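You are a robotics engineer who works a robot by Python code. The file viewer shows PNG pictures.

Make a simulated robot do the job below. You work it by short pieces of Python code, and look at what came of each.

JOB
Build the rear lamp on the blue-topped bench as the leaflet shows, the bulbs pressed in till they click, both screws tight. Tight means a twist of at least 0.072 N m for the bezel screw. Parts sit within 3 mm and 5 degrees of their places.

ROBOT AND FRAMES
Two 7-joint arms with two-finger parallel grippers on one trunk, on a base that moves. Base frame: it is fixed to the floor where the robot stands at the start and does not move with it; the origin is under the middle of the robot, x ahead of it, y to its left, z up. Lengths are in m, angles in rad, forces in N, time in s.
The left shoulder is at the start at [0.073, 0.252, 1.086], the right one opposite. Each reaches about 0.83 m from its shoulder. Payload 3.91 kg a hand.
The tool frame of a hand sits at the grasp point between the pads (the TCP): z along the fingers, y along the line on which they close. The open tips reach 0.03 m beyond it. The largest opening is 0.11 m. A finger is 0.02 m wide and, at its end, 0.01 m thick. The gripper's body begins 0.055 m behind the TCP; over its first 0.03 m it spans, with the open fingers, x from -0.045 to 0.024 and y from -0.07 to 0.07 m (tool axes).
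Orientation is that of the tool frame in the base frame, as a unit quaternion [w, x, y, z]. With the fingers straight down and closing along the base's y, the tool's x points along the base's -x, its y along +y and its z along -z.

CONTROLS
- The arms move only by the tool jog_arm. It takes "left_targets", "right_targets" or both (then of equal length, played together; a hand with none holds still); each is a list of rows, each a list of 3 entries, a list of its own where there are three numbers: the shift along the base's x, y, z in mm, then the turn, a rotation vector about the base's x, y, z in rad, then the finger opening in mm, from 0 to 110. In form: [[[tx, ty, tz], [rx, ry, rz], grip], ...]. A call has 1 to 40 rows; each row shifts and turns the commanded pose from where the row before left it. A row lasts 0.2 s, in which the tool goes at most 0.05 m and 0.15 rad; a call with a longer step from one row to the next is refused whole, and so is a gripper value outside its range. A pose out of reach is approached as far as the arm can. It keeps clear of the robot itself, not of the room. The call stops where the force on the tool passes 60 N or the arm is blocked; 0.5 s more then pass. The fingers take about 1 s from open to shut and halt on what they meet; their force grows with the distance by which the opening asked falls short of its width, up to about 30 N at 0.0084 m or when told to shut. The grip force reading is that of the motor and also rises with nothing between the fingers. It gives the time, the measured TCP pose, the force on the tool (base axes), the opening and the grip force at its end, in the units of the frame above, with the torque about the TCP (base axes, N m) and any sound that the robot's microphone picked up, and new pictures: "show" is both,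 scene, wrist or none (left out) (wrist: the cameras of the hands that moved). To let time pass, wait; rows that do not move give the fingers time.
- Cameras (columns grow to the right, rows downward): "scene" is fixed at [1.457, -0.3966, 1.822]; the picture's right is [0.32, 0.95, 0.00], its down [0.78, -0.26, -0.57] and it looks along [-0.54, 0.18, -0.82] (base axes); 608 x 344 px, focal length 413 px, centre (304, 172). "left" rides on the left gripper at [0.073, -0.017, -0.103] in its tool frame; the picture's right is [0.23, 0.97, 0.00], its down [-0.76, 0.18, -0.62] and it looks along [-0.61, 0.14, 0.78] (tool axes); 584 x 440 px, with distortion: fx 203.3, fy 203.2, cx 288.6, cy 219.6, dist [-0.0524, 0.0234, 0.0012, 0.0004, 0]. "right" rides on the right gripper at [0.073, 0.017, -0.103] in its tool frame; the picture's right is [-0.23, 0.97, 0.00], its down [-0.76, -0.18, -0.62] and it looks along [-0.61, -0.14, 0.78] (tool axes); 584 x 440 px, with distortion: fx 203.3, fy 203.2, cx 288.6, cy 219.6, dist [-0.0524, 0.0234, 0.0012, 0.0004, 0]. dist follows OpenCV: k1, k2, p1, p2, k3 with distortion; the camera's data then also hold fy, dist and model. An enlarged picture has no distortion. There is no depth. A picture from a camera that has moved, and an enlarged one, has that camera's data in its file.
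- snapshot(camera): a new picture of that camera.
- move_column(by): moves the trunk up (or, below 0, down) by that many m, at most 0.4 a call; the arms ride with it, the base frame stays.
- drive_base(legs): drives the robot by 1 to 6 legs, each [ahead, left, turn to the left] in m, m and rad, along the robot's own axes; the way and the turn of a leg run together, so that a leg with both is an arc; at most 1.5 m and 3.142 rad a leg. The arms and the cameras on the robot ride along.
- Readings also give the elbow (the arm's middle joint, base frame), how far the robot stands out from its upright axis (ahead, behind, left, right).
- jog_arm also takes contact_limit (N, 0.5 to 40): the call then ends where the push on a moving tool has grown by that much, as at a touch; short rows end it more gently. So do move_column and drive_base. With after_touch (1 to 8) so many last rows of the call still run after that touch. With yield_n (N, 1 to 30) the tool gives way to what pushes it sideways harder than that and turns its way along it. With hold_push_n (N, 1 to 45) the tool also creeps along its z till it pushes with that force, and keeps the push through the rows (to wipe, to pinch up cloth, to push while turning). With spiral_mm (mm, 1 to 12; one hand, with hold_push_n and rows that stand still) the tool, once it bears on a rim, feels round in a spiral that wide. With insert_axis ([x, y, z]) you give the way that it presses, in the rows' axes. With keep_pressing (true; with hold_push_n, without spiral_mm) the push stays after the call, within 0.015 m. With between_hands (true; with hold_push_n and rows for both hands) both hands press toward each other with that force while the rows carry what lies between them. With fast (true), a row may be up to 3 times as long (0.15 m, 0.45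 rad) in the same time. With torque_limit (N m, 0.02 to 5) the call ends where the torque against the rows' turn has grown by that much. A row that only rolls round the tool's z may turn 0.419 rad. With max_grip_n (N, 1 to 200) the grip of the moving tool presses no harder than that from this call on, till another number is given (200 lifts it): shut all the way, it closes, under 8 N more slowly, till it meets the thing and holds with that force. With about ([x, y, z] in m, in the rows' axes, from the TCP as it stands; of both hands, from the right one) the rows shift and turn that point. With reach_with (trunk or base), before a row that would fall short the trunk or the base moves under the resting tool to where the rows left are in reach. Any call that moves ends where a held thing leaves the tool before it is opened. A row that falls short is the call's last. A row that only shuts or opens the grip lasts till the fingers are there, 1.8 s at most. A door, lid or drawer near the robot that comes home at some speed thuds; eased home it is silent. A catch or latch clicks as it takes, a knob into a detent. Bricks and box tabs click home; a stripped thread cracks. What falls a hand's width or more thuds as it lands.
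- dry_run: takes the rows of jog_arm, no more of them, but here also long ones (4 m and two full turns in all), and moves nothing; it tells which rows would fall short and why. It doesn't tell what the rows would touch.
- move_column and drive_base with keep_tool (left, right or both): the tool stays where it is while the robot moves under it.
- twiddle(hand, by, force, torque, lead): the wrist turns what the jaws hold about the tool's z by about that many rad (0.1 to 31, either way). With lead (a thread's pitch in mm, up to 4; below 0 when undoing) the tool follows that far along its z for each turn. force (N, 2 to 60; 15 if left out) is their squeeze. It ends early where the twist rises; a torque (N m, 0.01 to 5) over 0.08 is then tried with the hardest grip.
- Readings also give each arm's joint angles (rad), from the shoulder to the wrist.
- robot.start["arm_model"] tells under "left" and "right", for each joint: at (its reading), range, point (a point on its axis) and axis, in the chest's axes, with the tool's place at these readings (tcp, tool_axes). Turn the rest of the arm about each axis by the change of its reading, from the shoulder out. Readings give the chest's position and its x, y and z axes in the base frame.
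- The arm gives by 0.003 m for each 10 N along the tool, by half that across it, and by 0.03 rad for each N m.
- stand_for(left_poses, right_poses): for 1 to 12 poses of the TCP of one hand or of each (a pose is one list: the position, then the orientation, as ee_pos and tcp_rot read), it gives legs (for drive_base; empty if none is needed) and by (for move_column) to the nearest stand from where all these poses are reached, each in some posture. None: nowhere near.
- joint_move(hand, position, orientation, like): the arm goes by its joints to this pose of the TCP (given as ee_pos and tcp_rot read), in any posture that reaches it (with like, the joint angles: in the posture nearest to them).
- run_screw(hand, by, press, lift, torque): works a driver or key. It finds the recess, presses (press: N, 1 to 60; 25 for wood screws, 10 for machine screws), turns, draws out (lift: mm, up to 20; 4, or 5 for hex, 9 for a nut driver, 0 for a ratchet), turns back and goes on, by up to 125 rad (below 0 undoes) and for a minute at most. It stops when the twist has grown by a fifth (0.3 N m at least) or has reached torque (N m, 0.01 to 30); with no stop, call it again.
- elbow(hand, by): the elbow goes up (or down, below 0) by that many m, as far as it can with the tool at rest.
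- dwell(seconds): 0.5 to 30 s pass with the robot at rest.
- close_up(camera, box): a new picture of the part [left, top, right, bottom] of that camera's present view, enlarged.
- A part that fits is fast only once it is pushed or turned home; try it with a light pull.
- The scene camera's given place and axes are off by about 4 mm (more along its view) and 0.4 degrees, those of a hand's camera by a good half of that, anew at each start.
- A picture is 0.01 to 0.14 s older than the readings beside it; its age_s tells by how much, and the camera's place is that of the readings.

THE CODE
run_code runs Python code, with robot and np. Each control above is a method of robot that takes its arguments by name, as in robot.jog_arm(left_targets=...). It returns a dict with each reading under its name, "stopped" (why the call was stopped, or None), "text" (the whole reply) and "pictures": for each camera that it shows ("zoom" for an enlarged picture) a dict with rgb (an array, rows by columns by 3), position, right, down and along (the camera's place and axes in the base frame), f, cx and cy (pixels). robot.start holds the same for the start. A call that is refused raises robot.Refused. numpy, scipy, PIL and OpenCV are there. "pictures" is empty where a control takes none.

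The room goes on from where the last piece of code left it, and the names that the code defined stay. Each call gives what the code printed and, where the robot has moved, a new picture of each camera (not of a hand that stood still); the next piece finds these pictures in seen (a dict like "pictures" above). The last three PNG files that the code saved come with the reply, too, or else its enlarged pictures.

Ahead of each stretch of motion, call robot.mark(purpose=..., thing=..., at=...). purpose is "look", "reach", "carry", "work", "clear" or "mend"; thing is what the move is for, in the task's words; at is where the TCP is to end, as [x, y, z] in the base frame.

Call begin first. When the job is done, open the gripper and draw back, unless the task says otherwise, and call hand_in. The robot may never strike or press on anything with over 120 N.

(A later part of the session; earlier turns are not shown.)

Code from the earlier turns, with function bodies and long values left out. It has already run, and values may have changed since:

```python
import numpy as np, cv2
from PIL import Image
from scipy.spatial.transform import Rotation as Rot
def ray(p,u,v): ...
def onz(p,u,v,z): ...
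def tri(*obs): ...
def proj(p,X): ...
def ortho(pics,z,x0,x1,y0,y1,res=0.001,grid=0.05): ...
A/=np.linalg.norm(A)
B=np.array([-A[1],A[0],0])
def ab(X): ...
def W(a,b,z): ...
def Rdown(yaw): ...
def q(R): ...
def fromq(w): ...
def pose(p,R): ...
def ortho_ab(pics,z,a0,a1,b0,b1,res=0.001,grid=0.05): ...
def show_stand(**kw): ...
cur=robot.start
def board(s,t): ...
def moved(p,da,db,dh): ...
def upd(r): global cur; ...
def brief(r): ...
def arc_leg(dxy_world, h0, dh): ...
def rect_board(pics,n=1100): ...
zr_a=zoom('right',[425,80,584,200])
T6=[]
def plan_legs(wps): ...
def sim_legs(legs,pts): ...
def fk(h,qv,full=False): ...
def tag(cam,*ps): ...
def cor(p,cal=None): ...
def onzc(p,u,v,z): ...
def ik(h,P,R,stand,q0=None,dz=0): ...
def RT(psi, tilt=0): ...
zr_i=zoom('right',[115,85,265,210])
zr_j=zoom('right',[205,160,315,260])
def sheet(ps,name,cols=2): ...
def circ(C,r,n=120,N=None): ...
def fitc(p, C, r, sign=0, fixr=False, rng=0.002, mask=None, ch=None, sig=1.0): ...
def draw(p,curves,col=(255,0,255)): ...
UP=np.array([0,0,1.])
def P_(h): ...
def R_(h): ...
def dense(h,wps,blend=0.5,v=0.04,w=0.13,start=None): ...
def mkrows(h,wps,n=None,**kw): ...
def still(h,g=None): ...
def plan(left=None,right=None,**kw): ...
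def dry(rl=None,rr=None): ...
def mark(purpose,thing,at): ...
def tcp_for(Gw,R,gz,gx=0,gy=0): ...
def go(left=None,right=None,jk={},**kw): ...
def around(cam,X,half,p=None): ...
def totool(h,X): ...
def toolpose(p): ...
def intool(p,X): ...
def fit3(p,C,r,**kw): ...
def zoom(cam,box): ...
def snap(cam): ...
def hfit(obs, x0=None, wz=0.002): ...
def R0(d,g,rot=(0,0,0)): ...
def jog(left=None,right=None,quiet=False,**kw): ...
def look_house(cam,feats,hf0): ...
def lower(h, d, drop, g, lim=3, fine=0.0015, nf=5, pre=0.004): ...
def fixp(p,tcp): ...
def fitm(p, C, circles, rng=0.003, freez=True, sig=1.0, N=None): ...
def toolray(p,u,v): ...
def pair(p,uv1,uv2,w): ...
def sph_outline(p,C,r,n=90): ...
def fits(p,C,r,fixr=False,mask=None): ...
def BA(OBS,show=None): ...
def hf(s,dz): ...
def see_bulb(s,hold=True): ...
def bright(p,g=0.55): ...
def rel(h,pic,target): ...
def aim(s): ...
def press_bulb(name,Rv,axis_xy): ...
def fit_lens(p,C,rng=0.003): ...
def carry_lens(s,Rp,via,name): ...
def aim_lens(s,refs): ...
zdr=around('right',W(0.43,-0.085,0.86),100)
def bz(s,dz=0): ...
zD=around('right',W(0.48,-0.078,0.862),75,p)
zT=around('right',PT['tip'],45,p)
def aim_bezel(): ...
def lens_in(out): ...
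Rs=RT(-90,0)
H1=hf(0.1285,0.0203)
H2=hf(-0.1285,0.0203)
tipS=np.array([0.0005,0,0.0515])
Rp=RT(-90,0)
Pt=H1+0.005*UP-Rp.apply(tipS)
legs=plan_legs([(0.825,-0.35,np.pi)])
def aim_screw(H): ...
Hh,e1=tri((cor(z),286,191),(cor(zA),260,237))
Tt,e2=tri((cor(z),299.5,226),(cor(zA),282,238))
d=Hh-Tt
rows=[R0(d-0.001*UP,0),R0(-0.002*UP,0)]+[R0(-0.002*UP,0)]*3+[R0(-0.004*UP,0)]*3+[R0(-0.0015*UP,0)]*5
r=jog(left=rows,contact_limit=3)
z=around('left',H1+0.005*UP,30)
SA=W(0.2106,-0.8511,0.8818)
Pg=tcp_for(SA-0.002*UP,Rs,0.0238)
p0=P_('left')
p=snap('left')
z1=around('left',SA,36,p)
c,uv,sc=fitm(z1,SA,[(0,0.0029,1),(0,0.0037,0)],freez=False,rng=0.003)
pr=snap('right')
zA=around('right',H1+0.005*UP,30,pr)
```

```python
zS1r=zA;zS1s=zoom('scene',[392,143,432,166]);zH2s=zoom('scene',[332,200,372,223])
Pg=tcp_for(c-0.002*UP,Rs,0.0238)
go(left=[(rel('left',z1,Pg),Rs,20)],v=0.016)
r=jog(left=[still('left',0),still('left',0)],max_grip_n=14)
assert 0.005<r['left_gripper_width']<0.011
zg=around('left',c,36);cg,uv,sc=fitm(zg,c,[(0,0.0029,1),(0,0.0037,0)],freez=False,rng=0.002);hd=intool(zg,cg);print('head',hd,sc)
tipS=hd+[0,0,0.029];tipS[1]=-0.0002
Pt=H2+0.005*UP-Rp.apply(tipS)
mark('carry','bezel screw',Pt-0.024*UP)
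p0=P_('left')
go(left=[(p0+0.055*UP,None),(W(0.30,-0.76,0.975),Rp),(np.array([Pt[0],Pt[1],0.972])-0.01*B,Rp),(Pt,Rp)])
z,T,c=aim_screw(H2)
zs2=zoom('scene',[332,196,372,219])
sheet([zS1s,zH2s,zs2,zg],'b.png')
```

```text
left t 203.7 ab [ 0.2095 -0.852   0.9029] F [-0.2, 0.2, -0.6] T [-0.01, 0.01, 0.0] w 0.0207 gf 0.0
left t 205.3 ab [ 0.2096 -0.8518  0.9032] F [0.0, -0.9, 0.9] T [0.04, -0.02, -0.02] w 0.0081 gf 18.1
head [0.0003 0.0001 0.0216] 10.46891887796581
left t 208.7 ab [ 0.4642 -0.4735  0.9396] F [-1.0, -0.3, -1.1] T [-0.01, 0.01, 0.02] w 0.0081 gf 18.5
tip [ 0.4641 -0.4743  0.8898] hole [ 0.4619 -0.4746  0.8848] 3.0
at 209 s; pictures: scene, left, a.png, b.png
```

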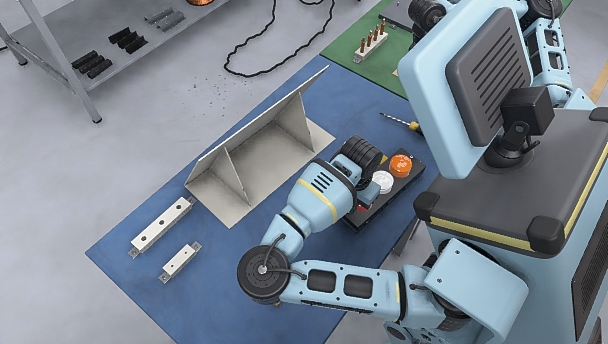

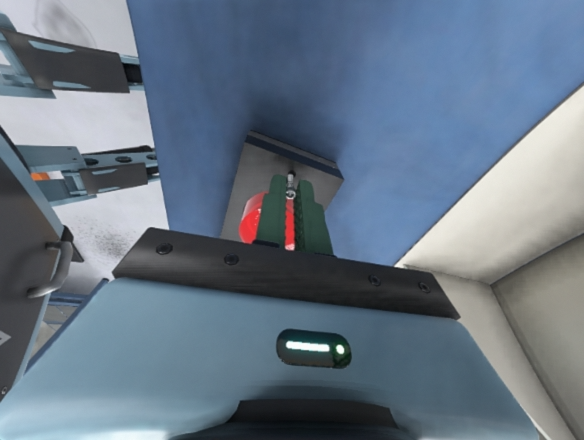

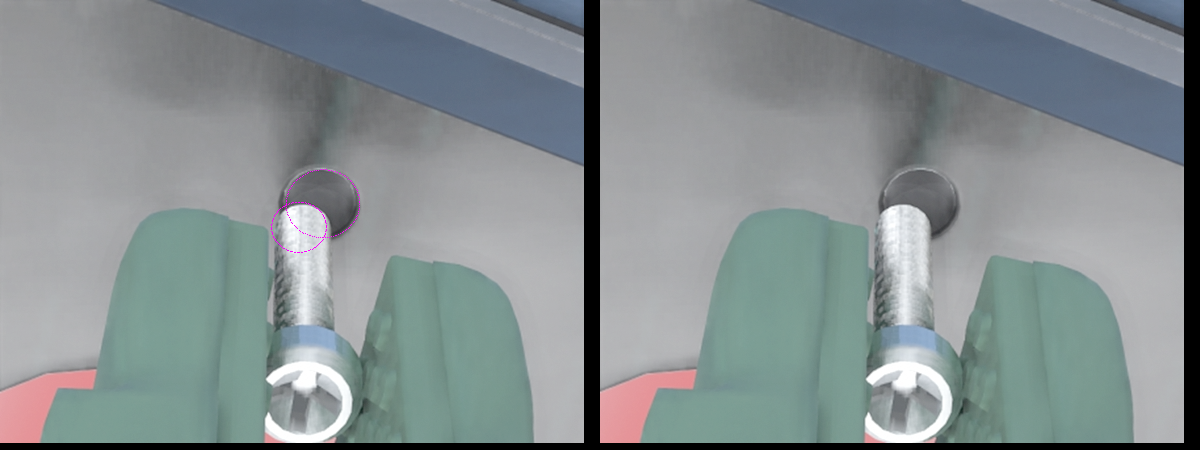

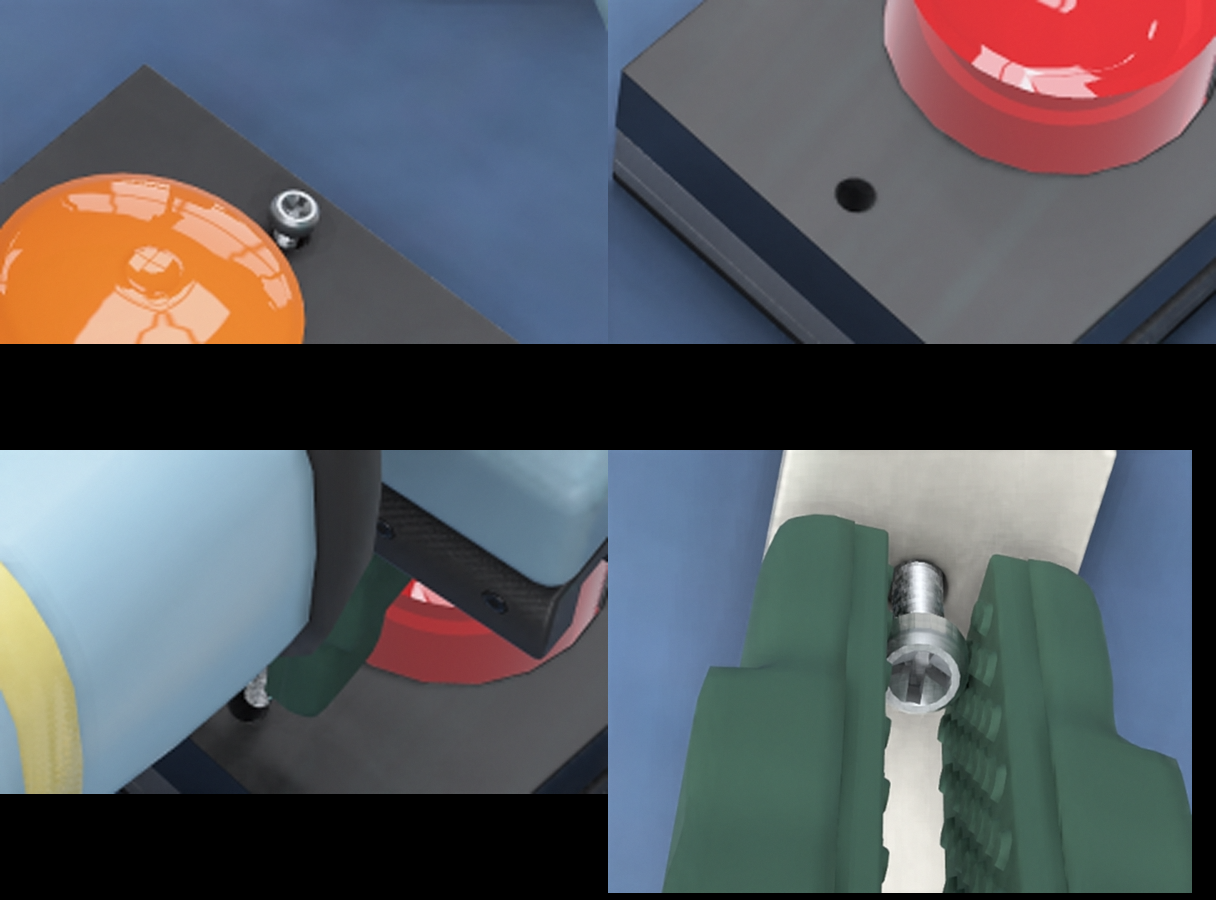

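```python
Hh=onzc(z,319,202,0.8855);Tt=onzc(z,302,229,T[2]);d=Hh-Tt;print(ab(Hh),ab(Tt));d[2]=0
rows=[R0(d-0.0005*UP,0),R0(-0.0015*UP,0)]+[R0(-0.002*UP,0)]*3+[R0(-0.004*UP,0)]*3+[R0(-0.0015*UP,0)]*5
r=jog(left=rows,contact_limit=3)
z=around('left',H2+0.005*UP,30)
sheet([bright(z,0.7),zoom('scene',[332,196,372,219])],'a.png')
```

```text
[ 0.4623 -0.4751  0.8855] [ 0.4637 -0.4742  0.8898]
left t 211.6 ab [ 0.4637 -0.4737  0.9178] F [-1.0, -0.2, 0.0] T [-0.01, -0.04, 0.0] w 0.0081 gf 18.8
   >> ["stopped in row 12 (left hand): the force on the tool changed by as much as was asked; the commanded pose now lies on the row's line, as far along as the tool got"]
at 212 s; pictures: scene, left, a.png
```

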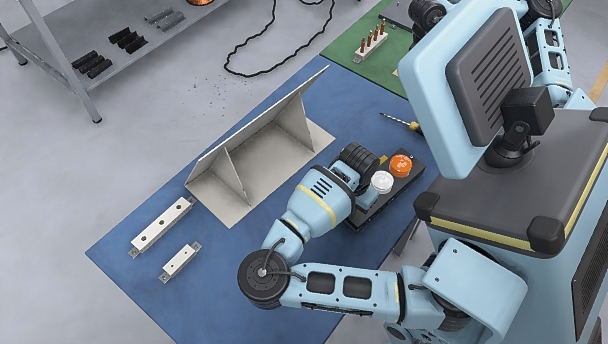

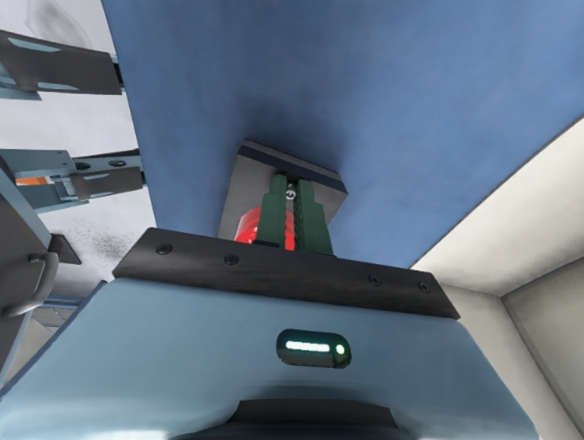

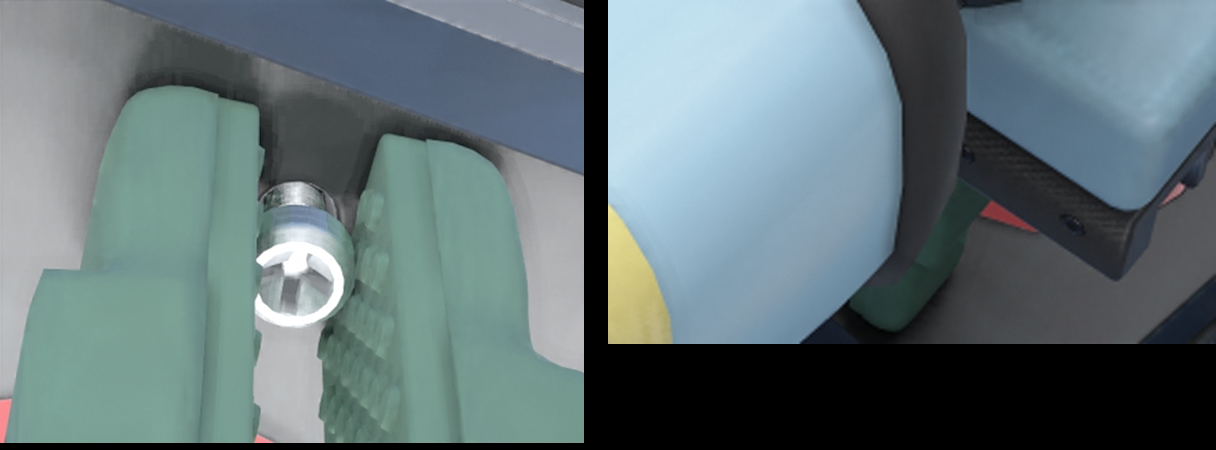

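```python
zsd=T6[-3]
Dt,e=tri((cor(zT),291,227),(cor(zdr),546,214),(cor(zsd),88,120),(cor(zr_j),61,123),(cor(zr_a),354,336));print('tip',ab(Dt),e)
Dj,e=tri((cor(zD),333,391),(cor(zr_i),256,229),(cor(zsd),264,188));print('junction',ab(Dj),e)
Dh,e=tri((cor(zD),308,95),(cor(zr_i),128,66),(cor(zsd),436,239),(cor(zdr),71,210));print('hole',ab(Dh),e)
u=(Dj-Dt)/np.linalg.norm(Dj-Dt);print('axis',u@A,u@B,u[2],np.degrees(np.arctan2(u@B,u@A)),np.degrees(np.arcsin(u[2])))
def rect_axis(p,O,u,s0=-0.01,s1=0.235,hw=0.03,res=0.00025):
    o=cor(p)['position'];n=np.cross(u,O-o);n/=np.linalg.norm(n)
    s,t=np.meshgrid(np.arange(s0,s1,res),np.arange(-hw,hw,res));Pt=O+s.ravel()[:,None]*u+t.ravel()[:,None]*n
    uv=proj(cor(p),Pt).astype(np.float32).reshape(s.shape+(2,));im=cv2.remap(np.ascontiguousarray(p['rgb']),uv[...,0],uv[...,1],cv2.INTER_CUBIC)
    for x in np.arange(0,s1,0.01):
        c=int((x-s0)/res);cv2.line(im,(c,0),(c,8),(255,255,0),1);cv2.putText(im,'%d'%round(x*1000),(c-10,20),0,0.35,(255,255,0),1)
        for y in (-0.015,0,0.015): cv2.circle(im,(c,int((y+hw)/res)),1,(255,0,255),-1)
    return im
Image.fromarray(np.vstack([rect_axis(p,Dt,u) for p in (zD,zr_i,zsd,zdr)])).save('a.png')
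```

```text
tip [ 0.3251 -0.1023  0.8518] [0.0009, 0.001, 0.001, 0.001, 0.0003]
junction [ 0.4246 -0.0907  0.8587] [0.0008, 0.0016, 0.0013]
hole [ 0.514  -0.0847  0.8783] [0.0007, 0.0009, 0.0003, 0.0008]
axis 0.990983516902922 0.11488385744577256 0.06894467727892654 6.612731254627101 3.9533752313151655
at 212 s; pictures: a.png
```

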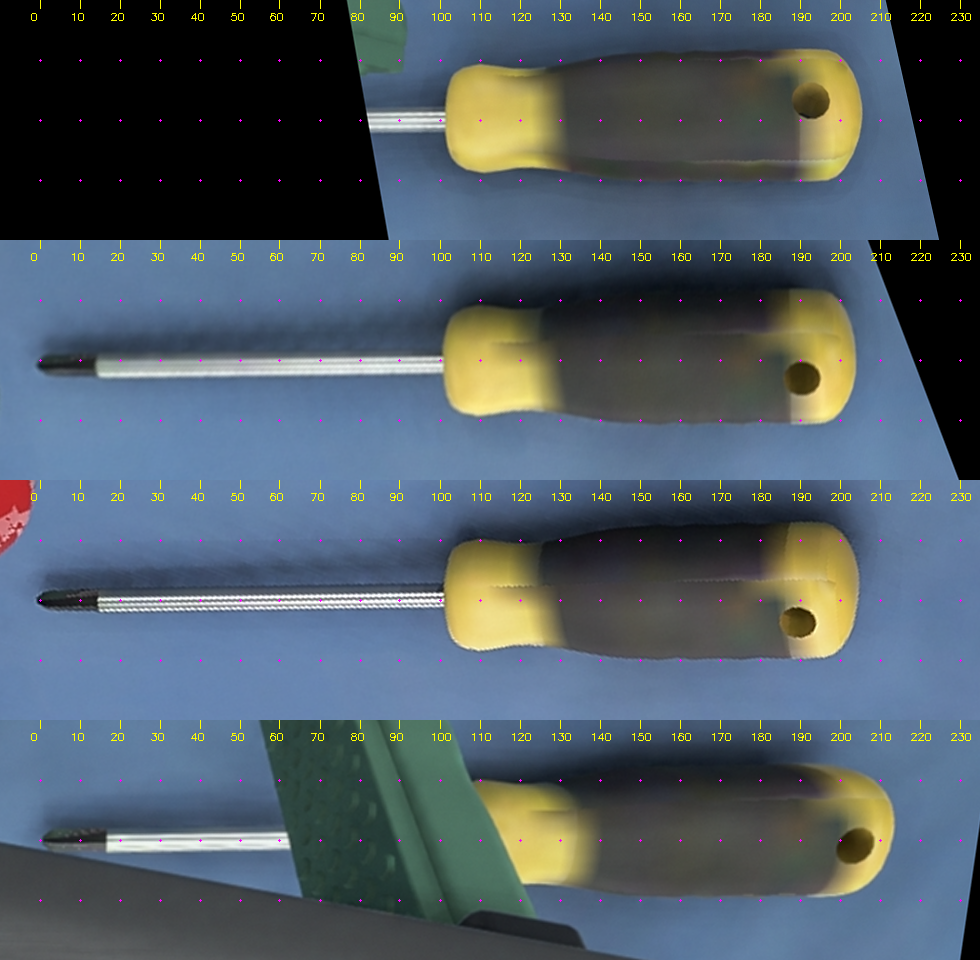

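```python
Rd=RT(6.6,8);SG=0.117
Gd=Dt+SG*u;gz=0.0217
Pgd=tcp_for(Gd,Rd,gz);print('grasp',ab(Gd),ab(Pgd),'lowest',min((Pgd+Rd.apply([x,0,0.03]))[2] for x in (-.01,.01)))
u_t=Rd.inv().apply(u);g_t=np.array([0,0,gz])
def handover(Gw,tilt,psi=-90,g_t=g_t,u_t=u_t,SL=0.176):
    RR=RT(psi,tilt);PR=Gw-RR.apply(g_t);h=RR.apply(u_t)
    zl=-h;xl=A-(A@zl)*zl;xl/=np.linalg.norm(xl);RL=Rot.from_matrix(np.stack([xl,np.cross(zl,xl),zl],1))
    return PR,RR,Gw+(SL-SG)*h,RL,h
st=(0.825,-0.355,np.pi)
for Gw,t in [(W(0.42,-0.30,1.04),50),(W(0.42,-0.27,1.03),55),(W(0.42,-0.27,1.03),62)]:
    PR,RR,PL,RL,h=handover(Gw,t);print(t,'tip',ab(Gw-SG*h),'h',h@A,h@B,h[2])
    for hand,P,R in [('right',PR,RR),('left',PL,RL),('left',PL+0.08*h,RL)]:
        x,e,el=ik(hand,P,R,st);print('  ',hand,ab(P),np.round(x,2),round(e,4),np.round(el,2))
```

```text
grasp [ 0.441  -0.0888  0.8599] [ 0.438  -0.0892  0.8814] lowest 0.8502570095693456
50 tip [ 0.42   -0.2187  0.9559] h 0.00022167357552754777 -0.6952434889731156 0.7187742635218066
   right [ 0.42   -0.2834  1.0539] [ 2.23  0.93 -1.4   2.21 -1.09  0.9  -0.34] 0.0 [0.53 0.15 1.12]
   left [ 0.42   -0.341   1.0824] [ 2.15  0.56 -1.18  2.07  1.82 -1.14  1.56] 0.0 [ 0.45 -0.76  1.11]
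   left [ 0.42   -0.3966  1.1399] [ 2.27  0.7  -1.13  2.03  2.04 -1.22  1.45] 0.0 [ 0.48 -0.8   1.14]
55 tip [ 0.42   -0.1963  0.9391] h 0.00022167357552763039 -0.6299525727926808 0.776633573117148
   right [ 0.42   -0.2522  1.0424] [ 2.04  1.05 -1.27  2.23 -1.05  0.9  -0.48] 0.0 [0.56 0.17 1.08]
   left [ 0.42   -0.3072  1.0758] [ 2.21  0.43 -1.25  1.99  1.79 -1.18  1.61] 0.0 [ 0.44 -0.72  1.13]
   left [ 0.42   -0.3576  1.138 ] [ 2.32  0.55 -1.18  1.96  1.99 -1.27  1.53] 0.0 [ 0.46 -0.76  1.16]
62 tip [ 0.42   -0.2079  0.9308] h 0.0002216735755274717 -0.5306091782197447 0.8476165706555021
   right [ 0.42   -0.2508  1.0402] [ 2.06  1.1  -1.36  2.25 -0.92  0.75 -0.64] 0.0 [0.57 0.18 1.08]
   left [ 0.42   -0.3013  1.08  ] [ 2.29  0.36 -1.29  1.92  1.83 -1.27  1.62] 0.0 [ 0.43 -0.7   1.15]
   left [ 0.42   -0.3438  1.1478] [ 2.4   0.45 -1.21  1.87  2.01 -1.38  1.55] 0.0 [ 0.45 -0.73  1.19]
at 212 s; pictures: none, as the robot has not moved
```

```python
GW=W(0.42,-0.30,1.05);PR,RR,PL,RL,hv=handover(GW,52)
mark('clear','bezel screw',P_('left')+0.06*UP)
jog(left=[still('left',18)],quiet=True)
mark('reach','screwdriver',Pgd)
p0=P_('left')
go(left=[(p0+0.06*UP,None,22),(PL+0.08*hv,RL,62)],right=[(Pgd+0.045*UP,Rd,50)])
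p=snap('right');zd1=around('right',Dt+0.15*u,110,p);zd2=around('right',Dt+0.05*u,70,p)
zS2s=zoom('scene',[332,198,372,221])
Image.fromarray(np.vstack([rect_axis(q_,Dt,u) for q_ in (zd1,zd2)])).save('a.png');sheet([zd1,zS2s],'b.png')
```

```text
left t 216.0 ab [ 0.42  -0.393  1.154] F [-0.6, -0.8, 0.0] T [0.01, -0.03, -0.03] w 0.0624 gf 0.2
right t 216.0 ab [ 0.439  -0.0878  0.9262] F [0.2, 0.0, 1.2] T [-0.01, -0.02, -0.01] w 0.0499 gf 0.1
at 216 s; pictures: scene, right, left, a.png, b.png
```

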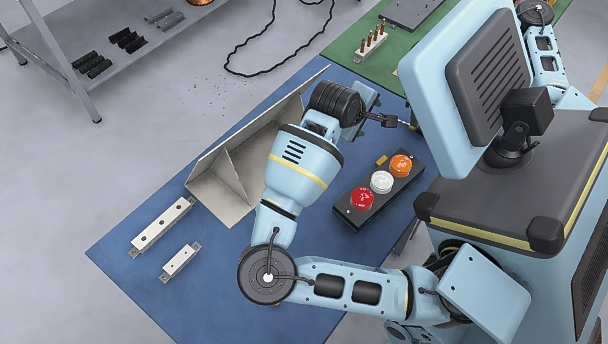

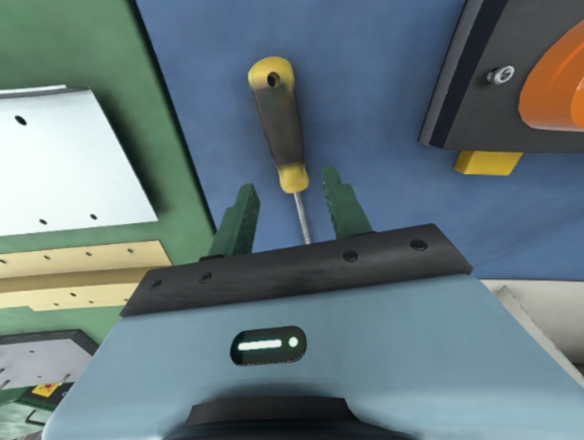

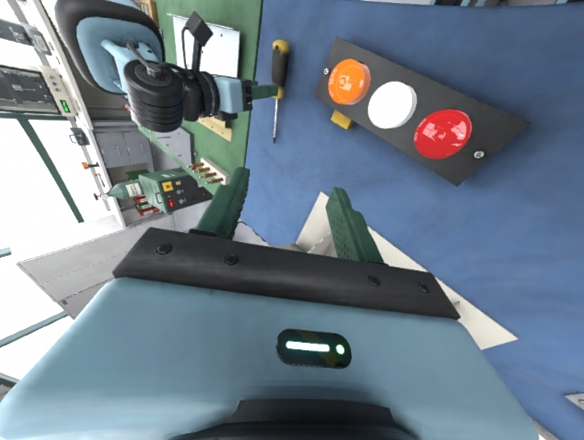

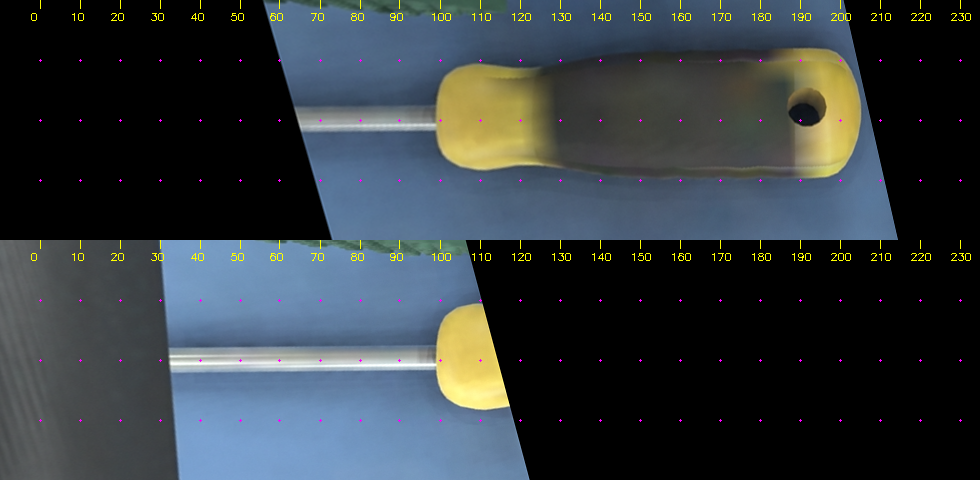

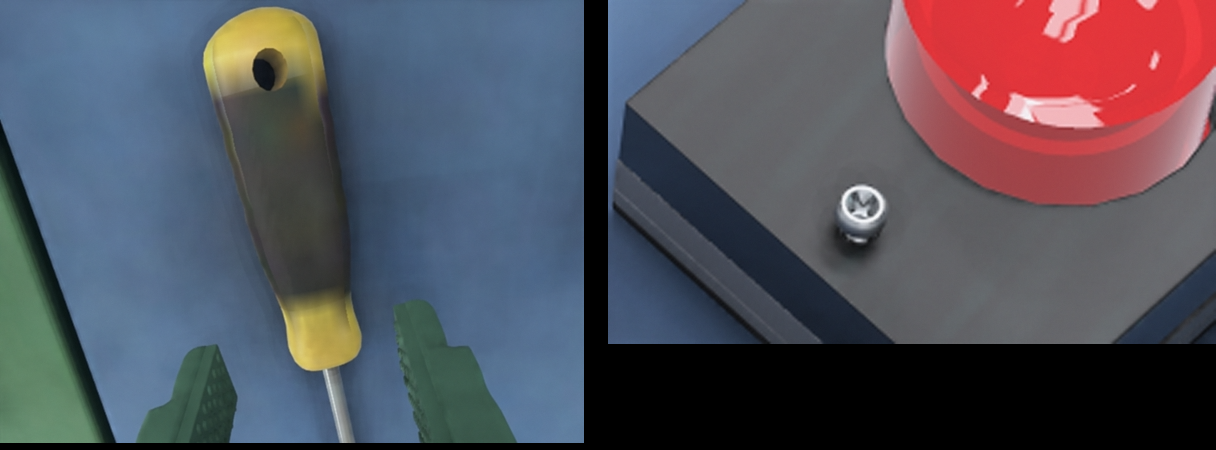

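```python
zS1r2=around('right',H1+0.009*UP,30,p);pl=snap('left');zS1l=around('left',H1+0.009*UP,30,pl);zS2l=around('left',H2+0.009*UP,30,pl)
go(right=[(rel('right',zd1,Pgd-0.0007*B+0.0003*UP),Rd,42)],v=0.022)
r=jog(right=[still('right',5),still('right',5)],max_grip_n=200)
assert 0.02<r['right_gripper_width']<0.03
zd3=around('right',Dt+0.15*u,125);PgR,RgR=toolpose(zd3);PgR_read=P_('right').copy();RgR_read=R_('right')
mark('carry','screwdriver',PR)
p0=P_('right')
go(right=[(p0+0.10*UP,None),(W(0.425,-0.17,1.045),RT(-45,28)),(PR,RR)])
pl=snap('left');pr=snap('right')
Gnow=toolpose(pr)[0]+toolpose(pr)[1].apply(g_t);hn=toolpose(pr)[1].apply(u_t);Tn=Gnow-SG*hn
zl=around('left',Gnow,75,pl);zr=around('right',Gnow+0.03*hn,125,pr);zs=zoom('scene',[340,80,440,137])
Image.fromarray(np.vstack([rect_axis(zd3,Dt,u)]+[rect_axis(q_,Tn,hn) for q_ in (zr,zl,zs)])).save('a.png');sheet([zl,zr,zs],'b.png')
```

```text
right t 217.8 ab [ 0.4391 -0.0893  0.8804] F [0.2, 0.4, 0.1] T [0.01, 0.01, 0.01] w 0.0429 gf 0.1
right t 218.5 ab [ 0.4391 -0.0894  0.8805] F [0.3, -0.1, -0.2] T [0.0, 0.04, -0.01] w 0.0266 gf 30.4
right t 222.5 ab [ 0.4196 -0.2837  1.0657] F [0.1, -0.1, -0.3] T [0.02, -0.02, -0.01] w 0.0266 gf 29.5
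at 222 s; pictures: scene, right, a.png, b.png
```

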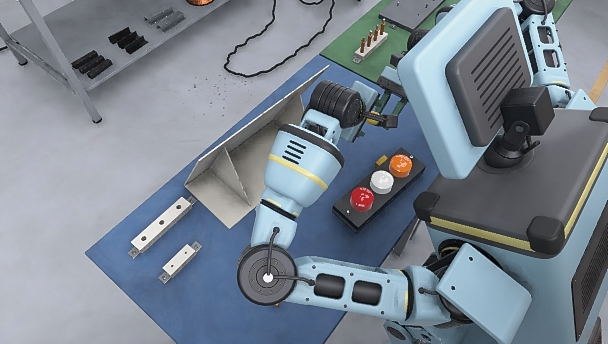

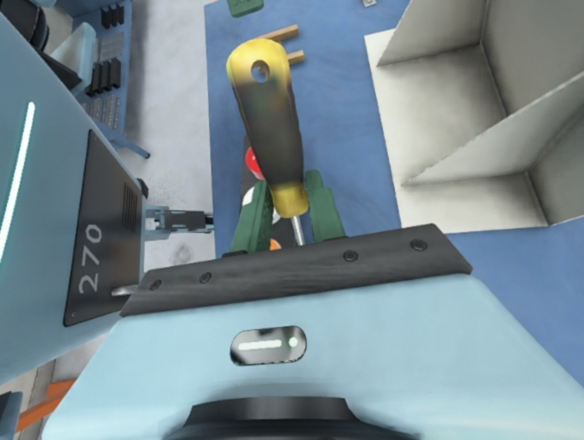

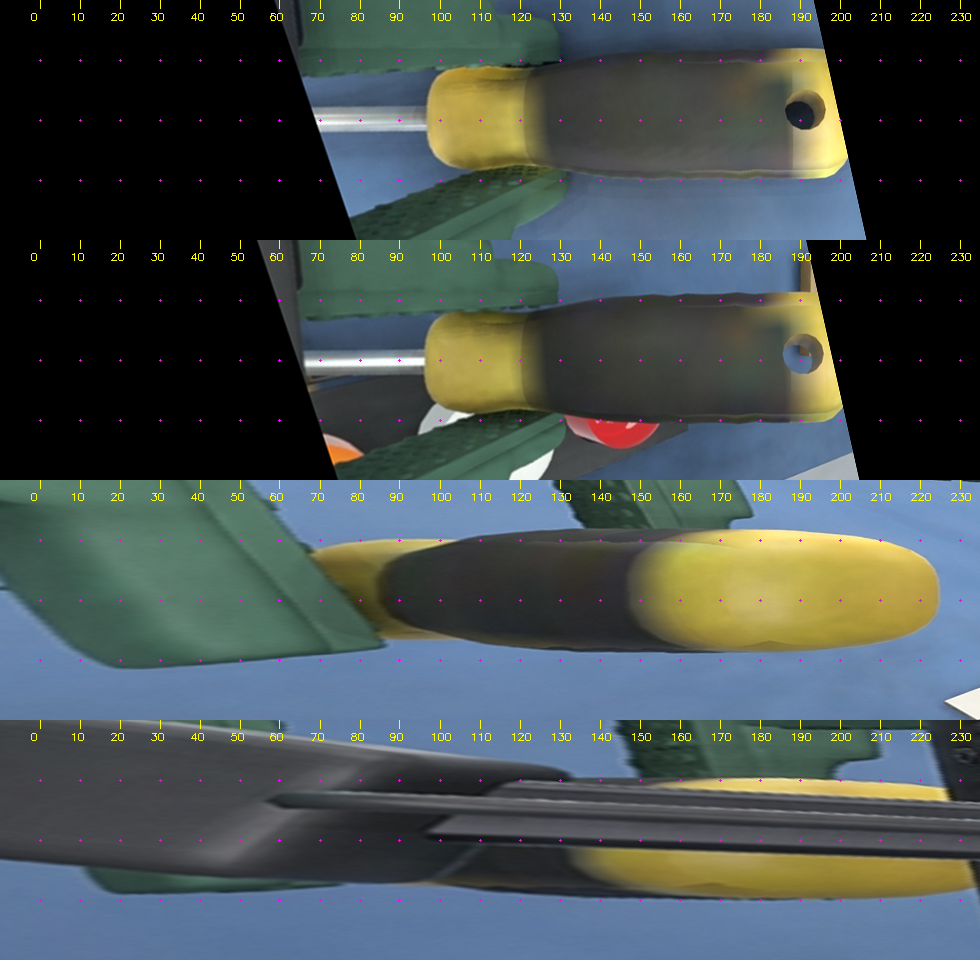

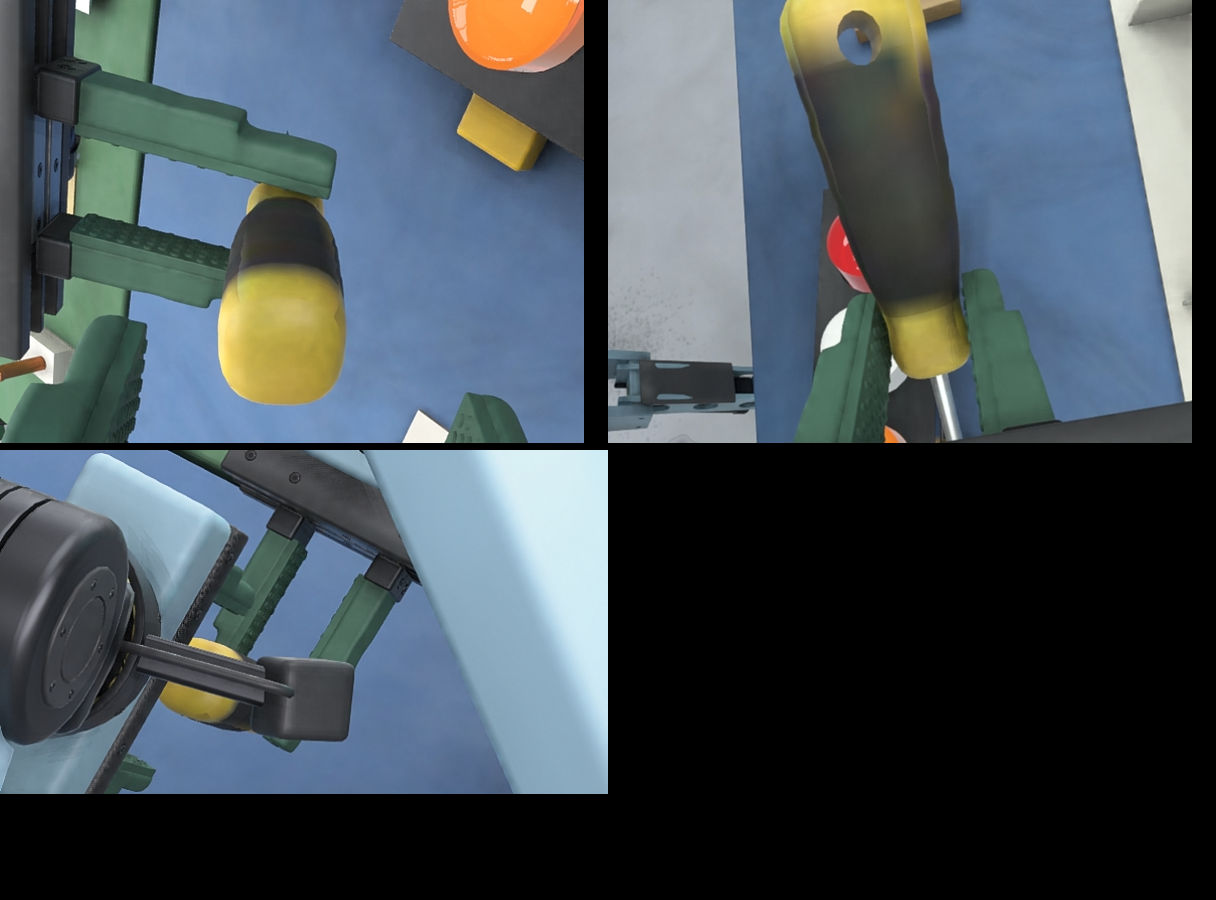

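```python
nl=np.cross(hn,Tn-cor(zl)['position']);nl/=np.linalg.norm(nl)
nr=np.cross(hn,Tn-cor(zr)['position']);nr/=np.linalg.norm(nr)
print(nl@np.array([A,B,UP]).T,nr@np.array([A,B,UP]).T)
M=np.array([nl,nr,hn])
Pa=Tn+0.11*hn+np.linalg.solve(M,[-0.0026,0.0003,0]);Pb=Tn+0.19*hn+np.linalg.solve(M,[-0.0023,-0.0008,0])
h2_=(Pb-Pa)/np.linalg.norm(Pb-Pa);print(np.degrees(np.arccos(h2_@hn)))
zl_=-h2_;xl=A-(A@zl_)*zl_;xl/=np.linalg.norm(xl);RL2=Rot.from_matrix(np.stack([xl,np.cross(zl_,xl),zl_],1))
PL2=Pa+(0.176-0.11)*h2_
mark('reach','screwdriver',PL2)
tgt=rel('left',zl,PL2)
go(left=[(tgt+0.06*h2_,RL2,54),(tgt,RL2,48)],v=0.025)
pr=snap('right');pl=snap('left');zr=around('right',Gnow+0.04*hn,125,pr);zl=around('left',PL2-0.02*h2_,75,pl)
sheet([zl,zr],'b.png')
```

```text
[ 0.2142 -0.7282 -0.651 ] [0.9911 0.0997 0.0882]
0.8362391978909524
left t 223.7 ab [ 0.4182 -0.338   1.0986] F [-0.7, 0.3, 0.0] T [-0.01, 0.0, 0.0] w 0.0481 gf 0.1
at 224 s; pictures: scene, left, b.png
```

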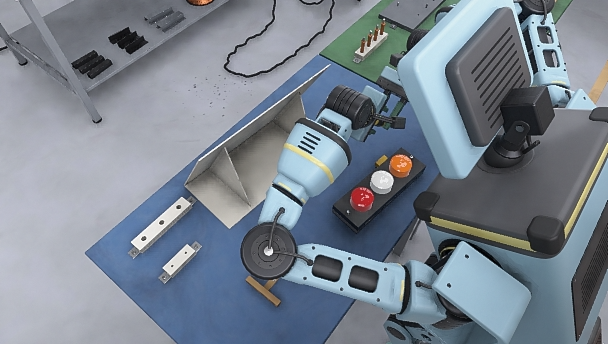

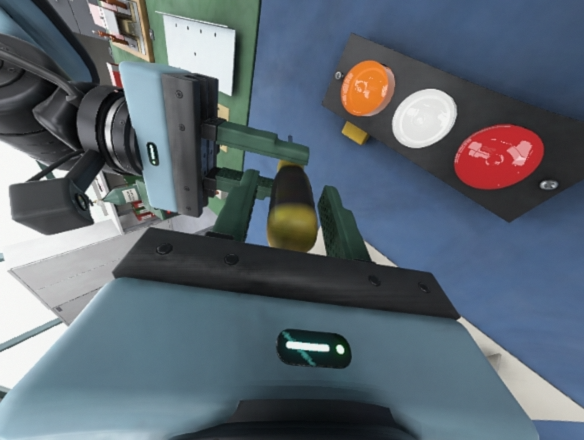

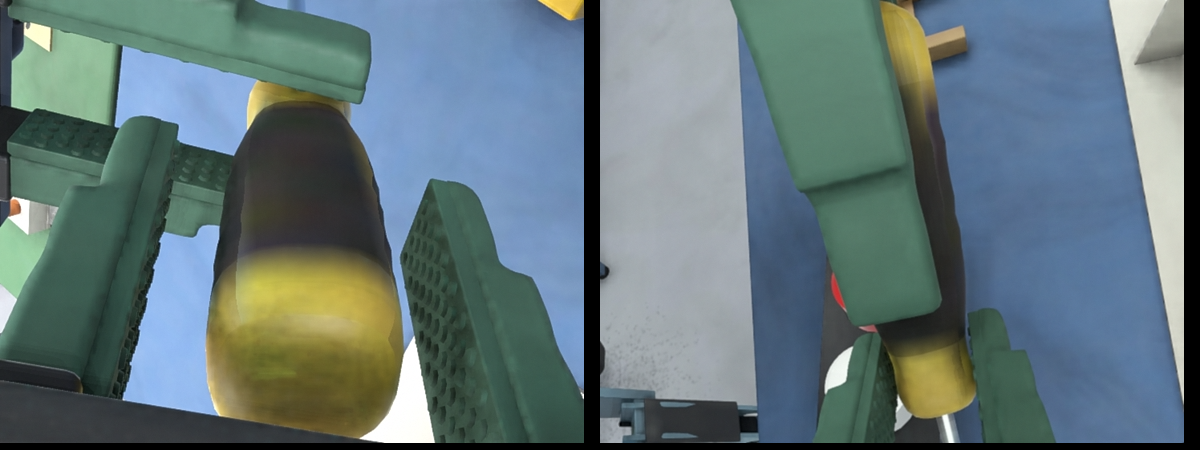

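```python
Pl_,Rl_=toolpose(zl);hz=-Rl_.apply([0,0,1]);Tl=Pl_-0.176*hz
sgn=np.sign((cor(zr)['position']-Pl_)@Rl_.apply([0,1,0]))
yo=sgn*(0.024+0.011)
edge=[Pl_+Rl_.apply(np.array([[x,yo,z] for z in np.linspace(0.012,0.03,30)])) for x in (-0.01,0.01)]
axis=[Tl+np.linspace(0,0.21,200)[:,None]*hz]
sheet([draw(zr,edge+axis),draw(zl,axis)],'b.png')
Image.fromarray(np.vstack([rect_axis(q_,Tl,hz) for q_ in (zr,zl)])).save('a.png')
```

```text
at 224 s; pictures: b.png, a.png
```

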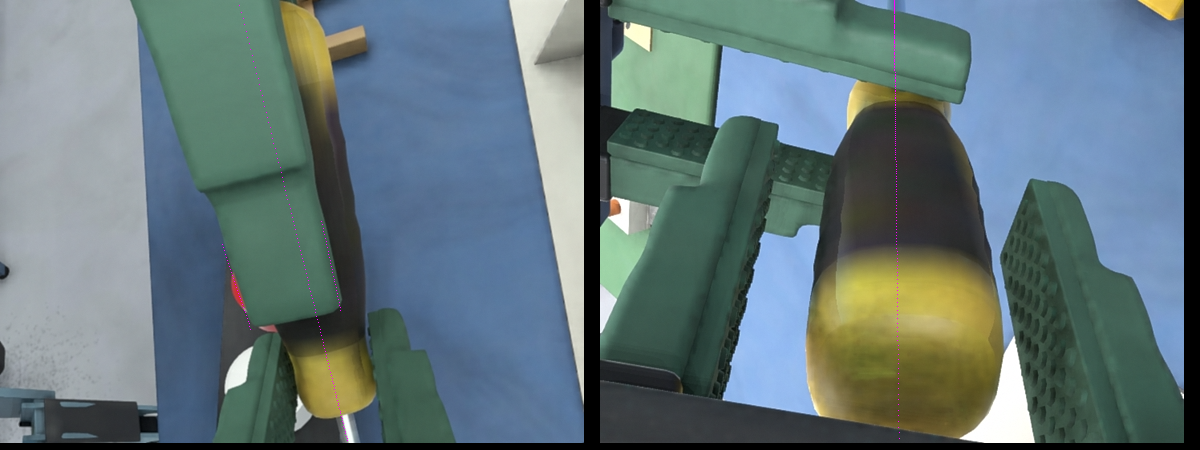

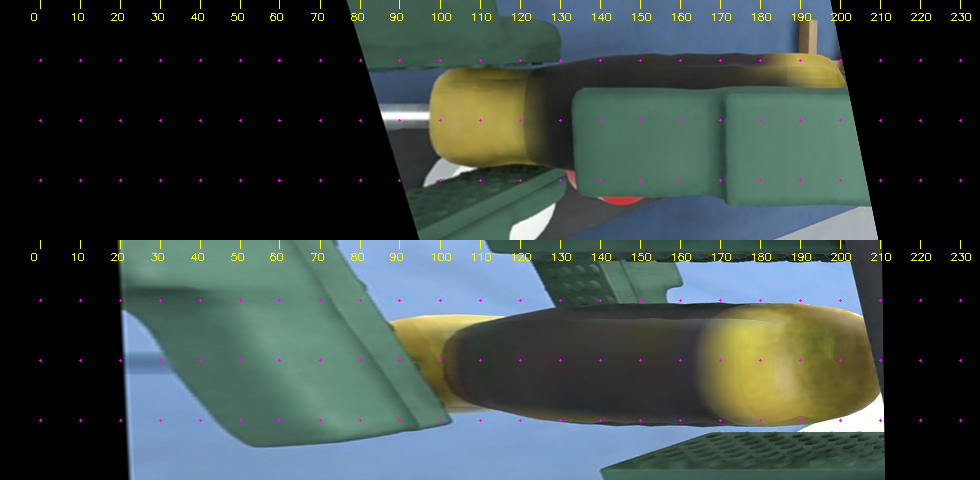

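```python
r=jog(left=[still('left',0),still('left',0)],max_grip_n=200)
assert 0.026<r['left_gripper_width']<0.035
print('right F',r['right_wrist_force'])
HO=dict(PR=P_('right').copy(),RR=R_('right'),PL=P_('left').copy(),RL=R_('left'))
mark('clear','screwdriver',W(0.40,-0.04,1.03))
jog(right=[still('right',52)])
Rv=RT(0,0);S1h=H1+0.0095*UP
Pt=S1h+0.016*UP+0.176*UP
mark('carry','screwdriver',Pt)
pr0=P_('right');zR=R_('right').apply([0,0,1])
go(right=[(pr0-0.06*zR,None,52),(W(0.40,-0.04,1.03),None,52)])
go(left=[(W(0.47,-0.27,1.125),Rot.from_rotvec((Rv*R_('left').inv()).as_rotvec()*0.65)*R_('left')),(Pt+0.02*UP,Rv),(Pt,Rv)],v=0.03,w=0.1)
pl=snap('left');pr=snap('right');P,R=toolpose(pl);Tn=P+R.apply([0,0,0.176])
zl=around('left',0.5*(Tn+S1h),25,pl);zr=around('right',0.5*(Tn+S1h),25,pr);zs=zoom('scene',[392,140,432,163])
sheet([bright(zl,0.7),bright(zr,0.7),bright(zs,0.7),zS1r2],'a.png')
```

```text
left t 224.7 ab [ 0.4184 -0.3385  1.0981] F [0.7, -0.4, -0.4] T [-0.07, -0.19, -0.16] w 0.0292 gf 29.9
right F [0.3, 0.2, -0.5]
right t 225.5 ab [ 0.4184 -0.2833  1.0641] F [-0.5, -0.1, -0.5] T [0.02, -0.02, -0.02] w 0.0524 gf 0.1
right t 227.7 ab [ 0.4025 -0.0418  1.0311] F [0.4, -0.1, -0.6] T [0.02, 0.0, 0.02] w 0.0524 gf 0.1
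left t 230.0 ab [ 0.4993 -0.2229  1.0846] F [-0.1, 0.1, -0.7] T [-0.02, -0.01, 0.01] w 0.0292 gf 30.3
at 230 s; pictures: scene, right, left, a.png
```

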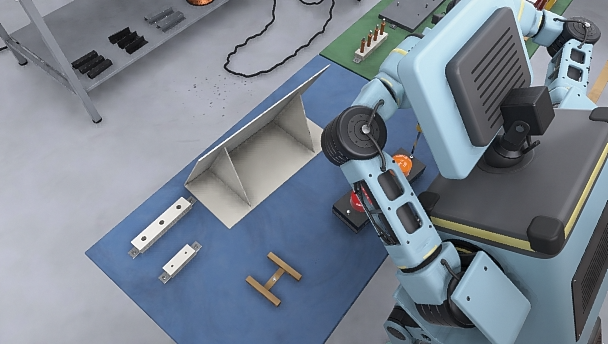

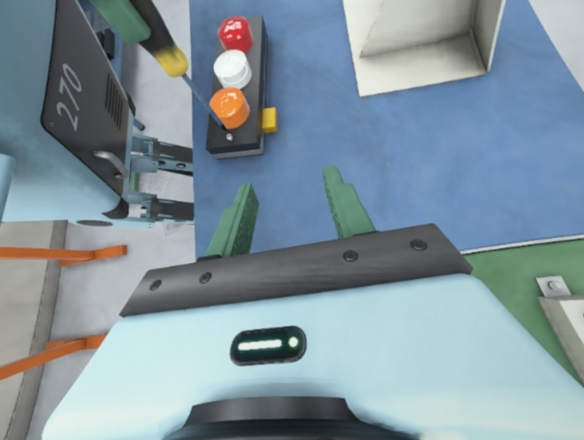

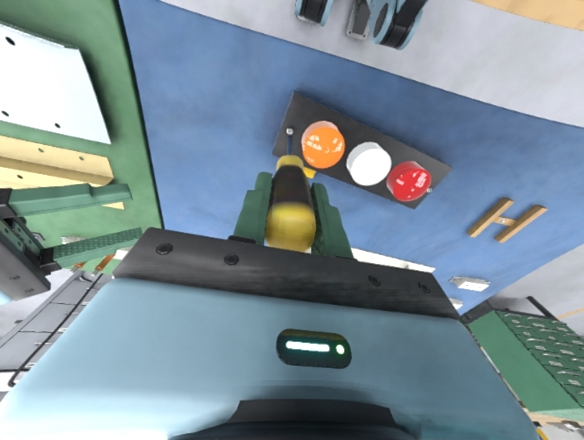

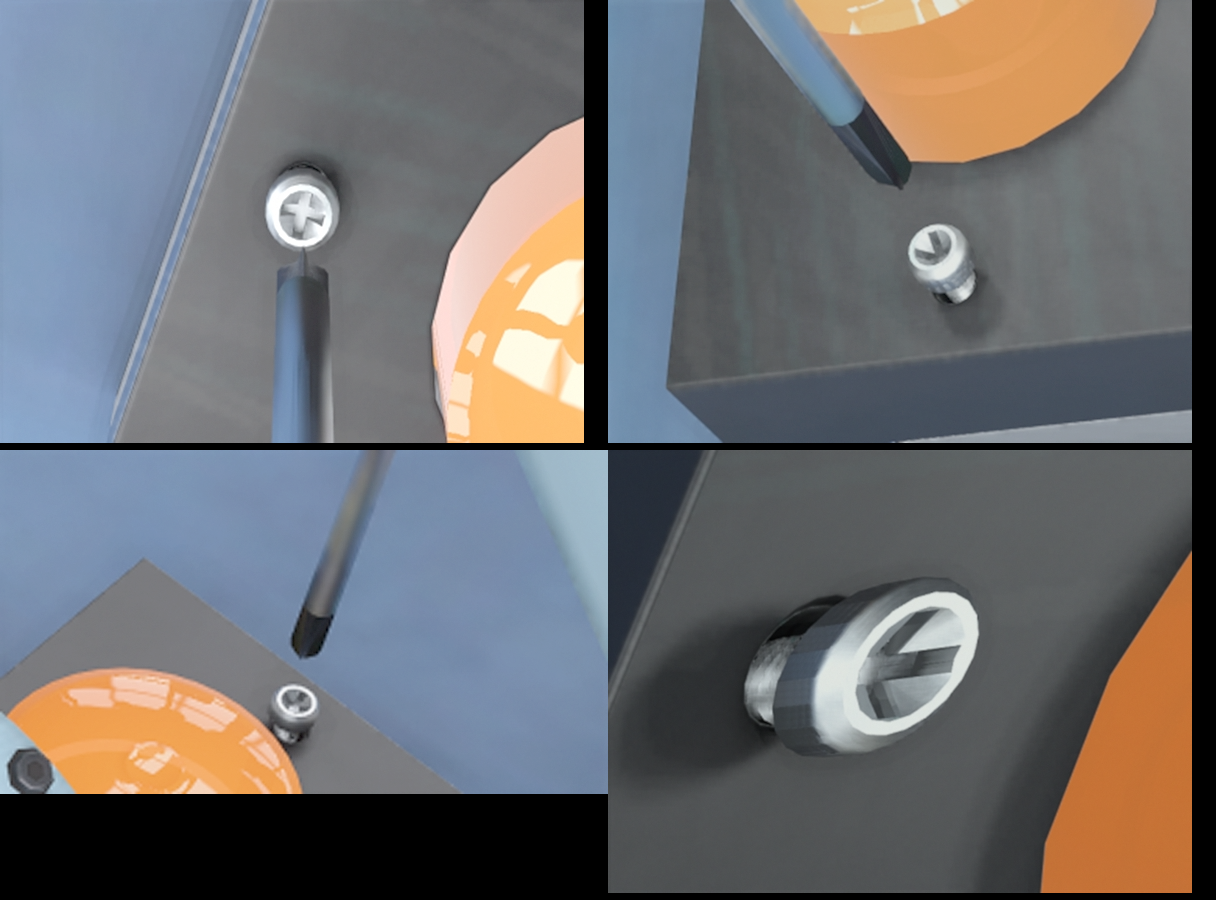

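```python
Hd,e=tri((cor(zl),303,215),(cor(zr),325,244),(cor(zs),295,250));print('head',ab(Hd),e)
# bring the three rays of the head through one point, then place the tip with the same offsets
def shifted(p,uv,X):
    pc=cor(p);o,d=ray(pc,*uv);pc['position']=pc['position']+(np.eye(3)-np.outer(d,d))@(X-o);return pc
cl,cr_,cs=shifted(zl,(303,215),Hd),shifted(zr,(325,244),Hd),shifted(zs,(295,250),Hd)
Tp,e=tri((cr_,293,185),(cs,304,206));print('tip',ab(Tp),e,'in left view',proj(cl,Tp),'tool',intool(zl,Tp))
print('diff',ab(Tp)-ab(Hd),'tilt',(R_('left')*Rv.inv()).as_rotvec(),cur['left_joint angles'])
```

```text
head [ 0.4993 -0.2231  0.8948] [0.0005, 0.0005, 0.0004]
tip [ 0.4978 -0.223   0.9071] [0.0001, 0.0001] in left view [[299.5477 255.9113]] tool [-0.0014  0.0012  0.1782]
diff [-0.0014  0.0001  0.0124] tilt [-0.     -0.      0.0029] [2.609, -0.134, -1.443, 1.573, 2.068, -1.614, 1.756]
at 230 s; pictures: none, as the robot has not moved
```

```python
tipD=intool(zl,Tp)
d=Hd-Tp+0.0055*UP
mark('work','bezel screw',P_('left')+d-0.012*UP)
jog(left=[R0(d*[1,1,0.6],0),R0(d*[0,0,0.4],0)])
r=upd(robot.run_screw(hand='left',by=80,press=10,lift=4,torque=0.11));print(r['text'])
pl=snap('left');pr=snap('right')
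zl=around('left',Hd,25,pl);zr=around('right',Hd,25,pr);zs=zoom('scene',[392,140,432,163])
sheet([bright(zl,0.7),bright(zr,0.7),bright(zs,0.7)],'a.png')
```

```text
left t 230.8 ab [ 0.5001 -0.2209  1.079 ] F [-0.1, 0.4, -0.6] T [0.01, 0.0, -0.02] w 0.0292 gf 30.1
time: 287.3
left_ee_pos: [0.8995, 0.1144, 1.0735]
left_tcp_rot: [-0.002, -0.201, 0.98, -0.002]
left_wrist_force: [0.7, 0.0, 0.4]
left_torque: [0.02, -0.03, 0.0]
left_gripper_width: 0.0292
left_grip_force: 30.5
left_joint angles: [2.3, -0.209, -1.189, 1.593, 1.773, -1.906, -1.429]
left_elbow: [1.0049, -0.1561, 1.1601]
right_ee_pos: [0.7211, 0.2153, 1.0315]
right_tcp_rot: [0.211, 0.788, -0.432, 0.385]
right_wrist_force: [-1.2, 0.5, -0.5]
right_torque: [0.0, -0.01, 0.01]
right_gripper_width: 0.0524
right_grip_force: 0.0
right_joint angles: [2.473, 1.438, -1.784, 1.936, -0.658, 1.271, -1.154]
right_elbow: [0.813, 0.594, 1.1061]
trunk travel left (down, up): [-0.351, 0.163]
robot x, y, heading: [1.2466, 0.1771, -2.575]
stands out: [0.481, 0.306, 0.317, 0.644]
chest position: [1.1976, 0.1519, 1.0973]
chest axes: [[-0.7259, -0.461, -0.5105], [0.5361, -0.8442, 0.0], [-0.4309, -0.2737, 0.8599]]
turned: 10.385
at 287 s; pictures: scene, left, a.png
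```

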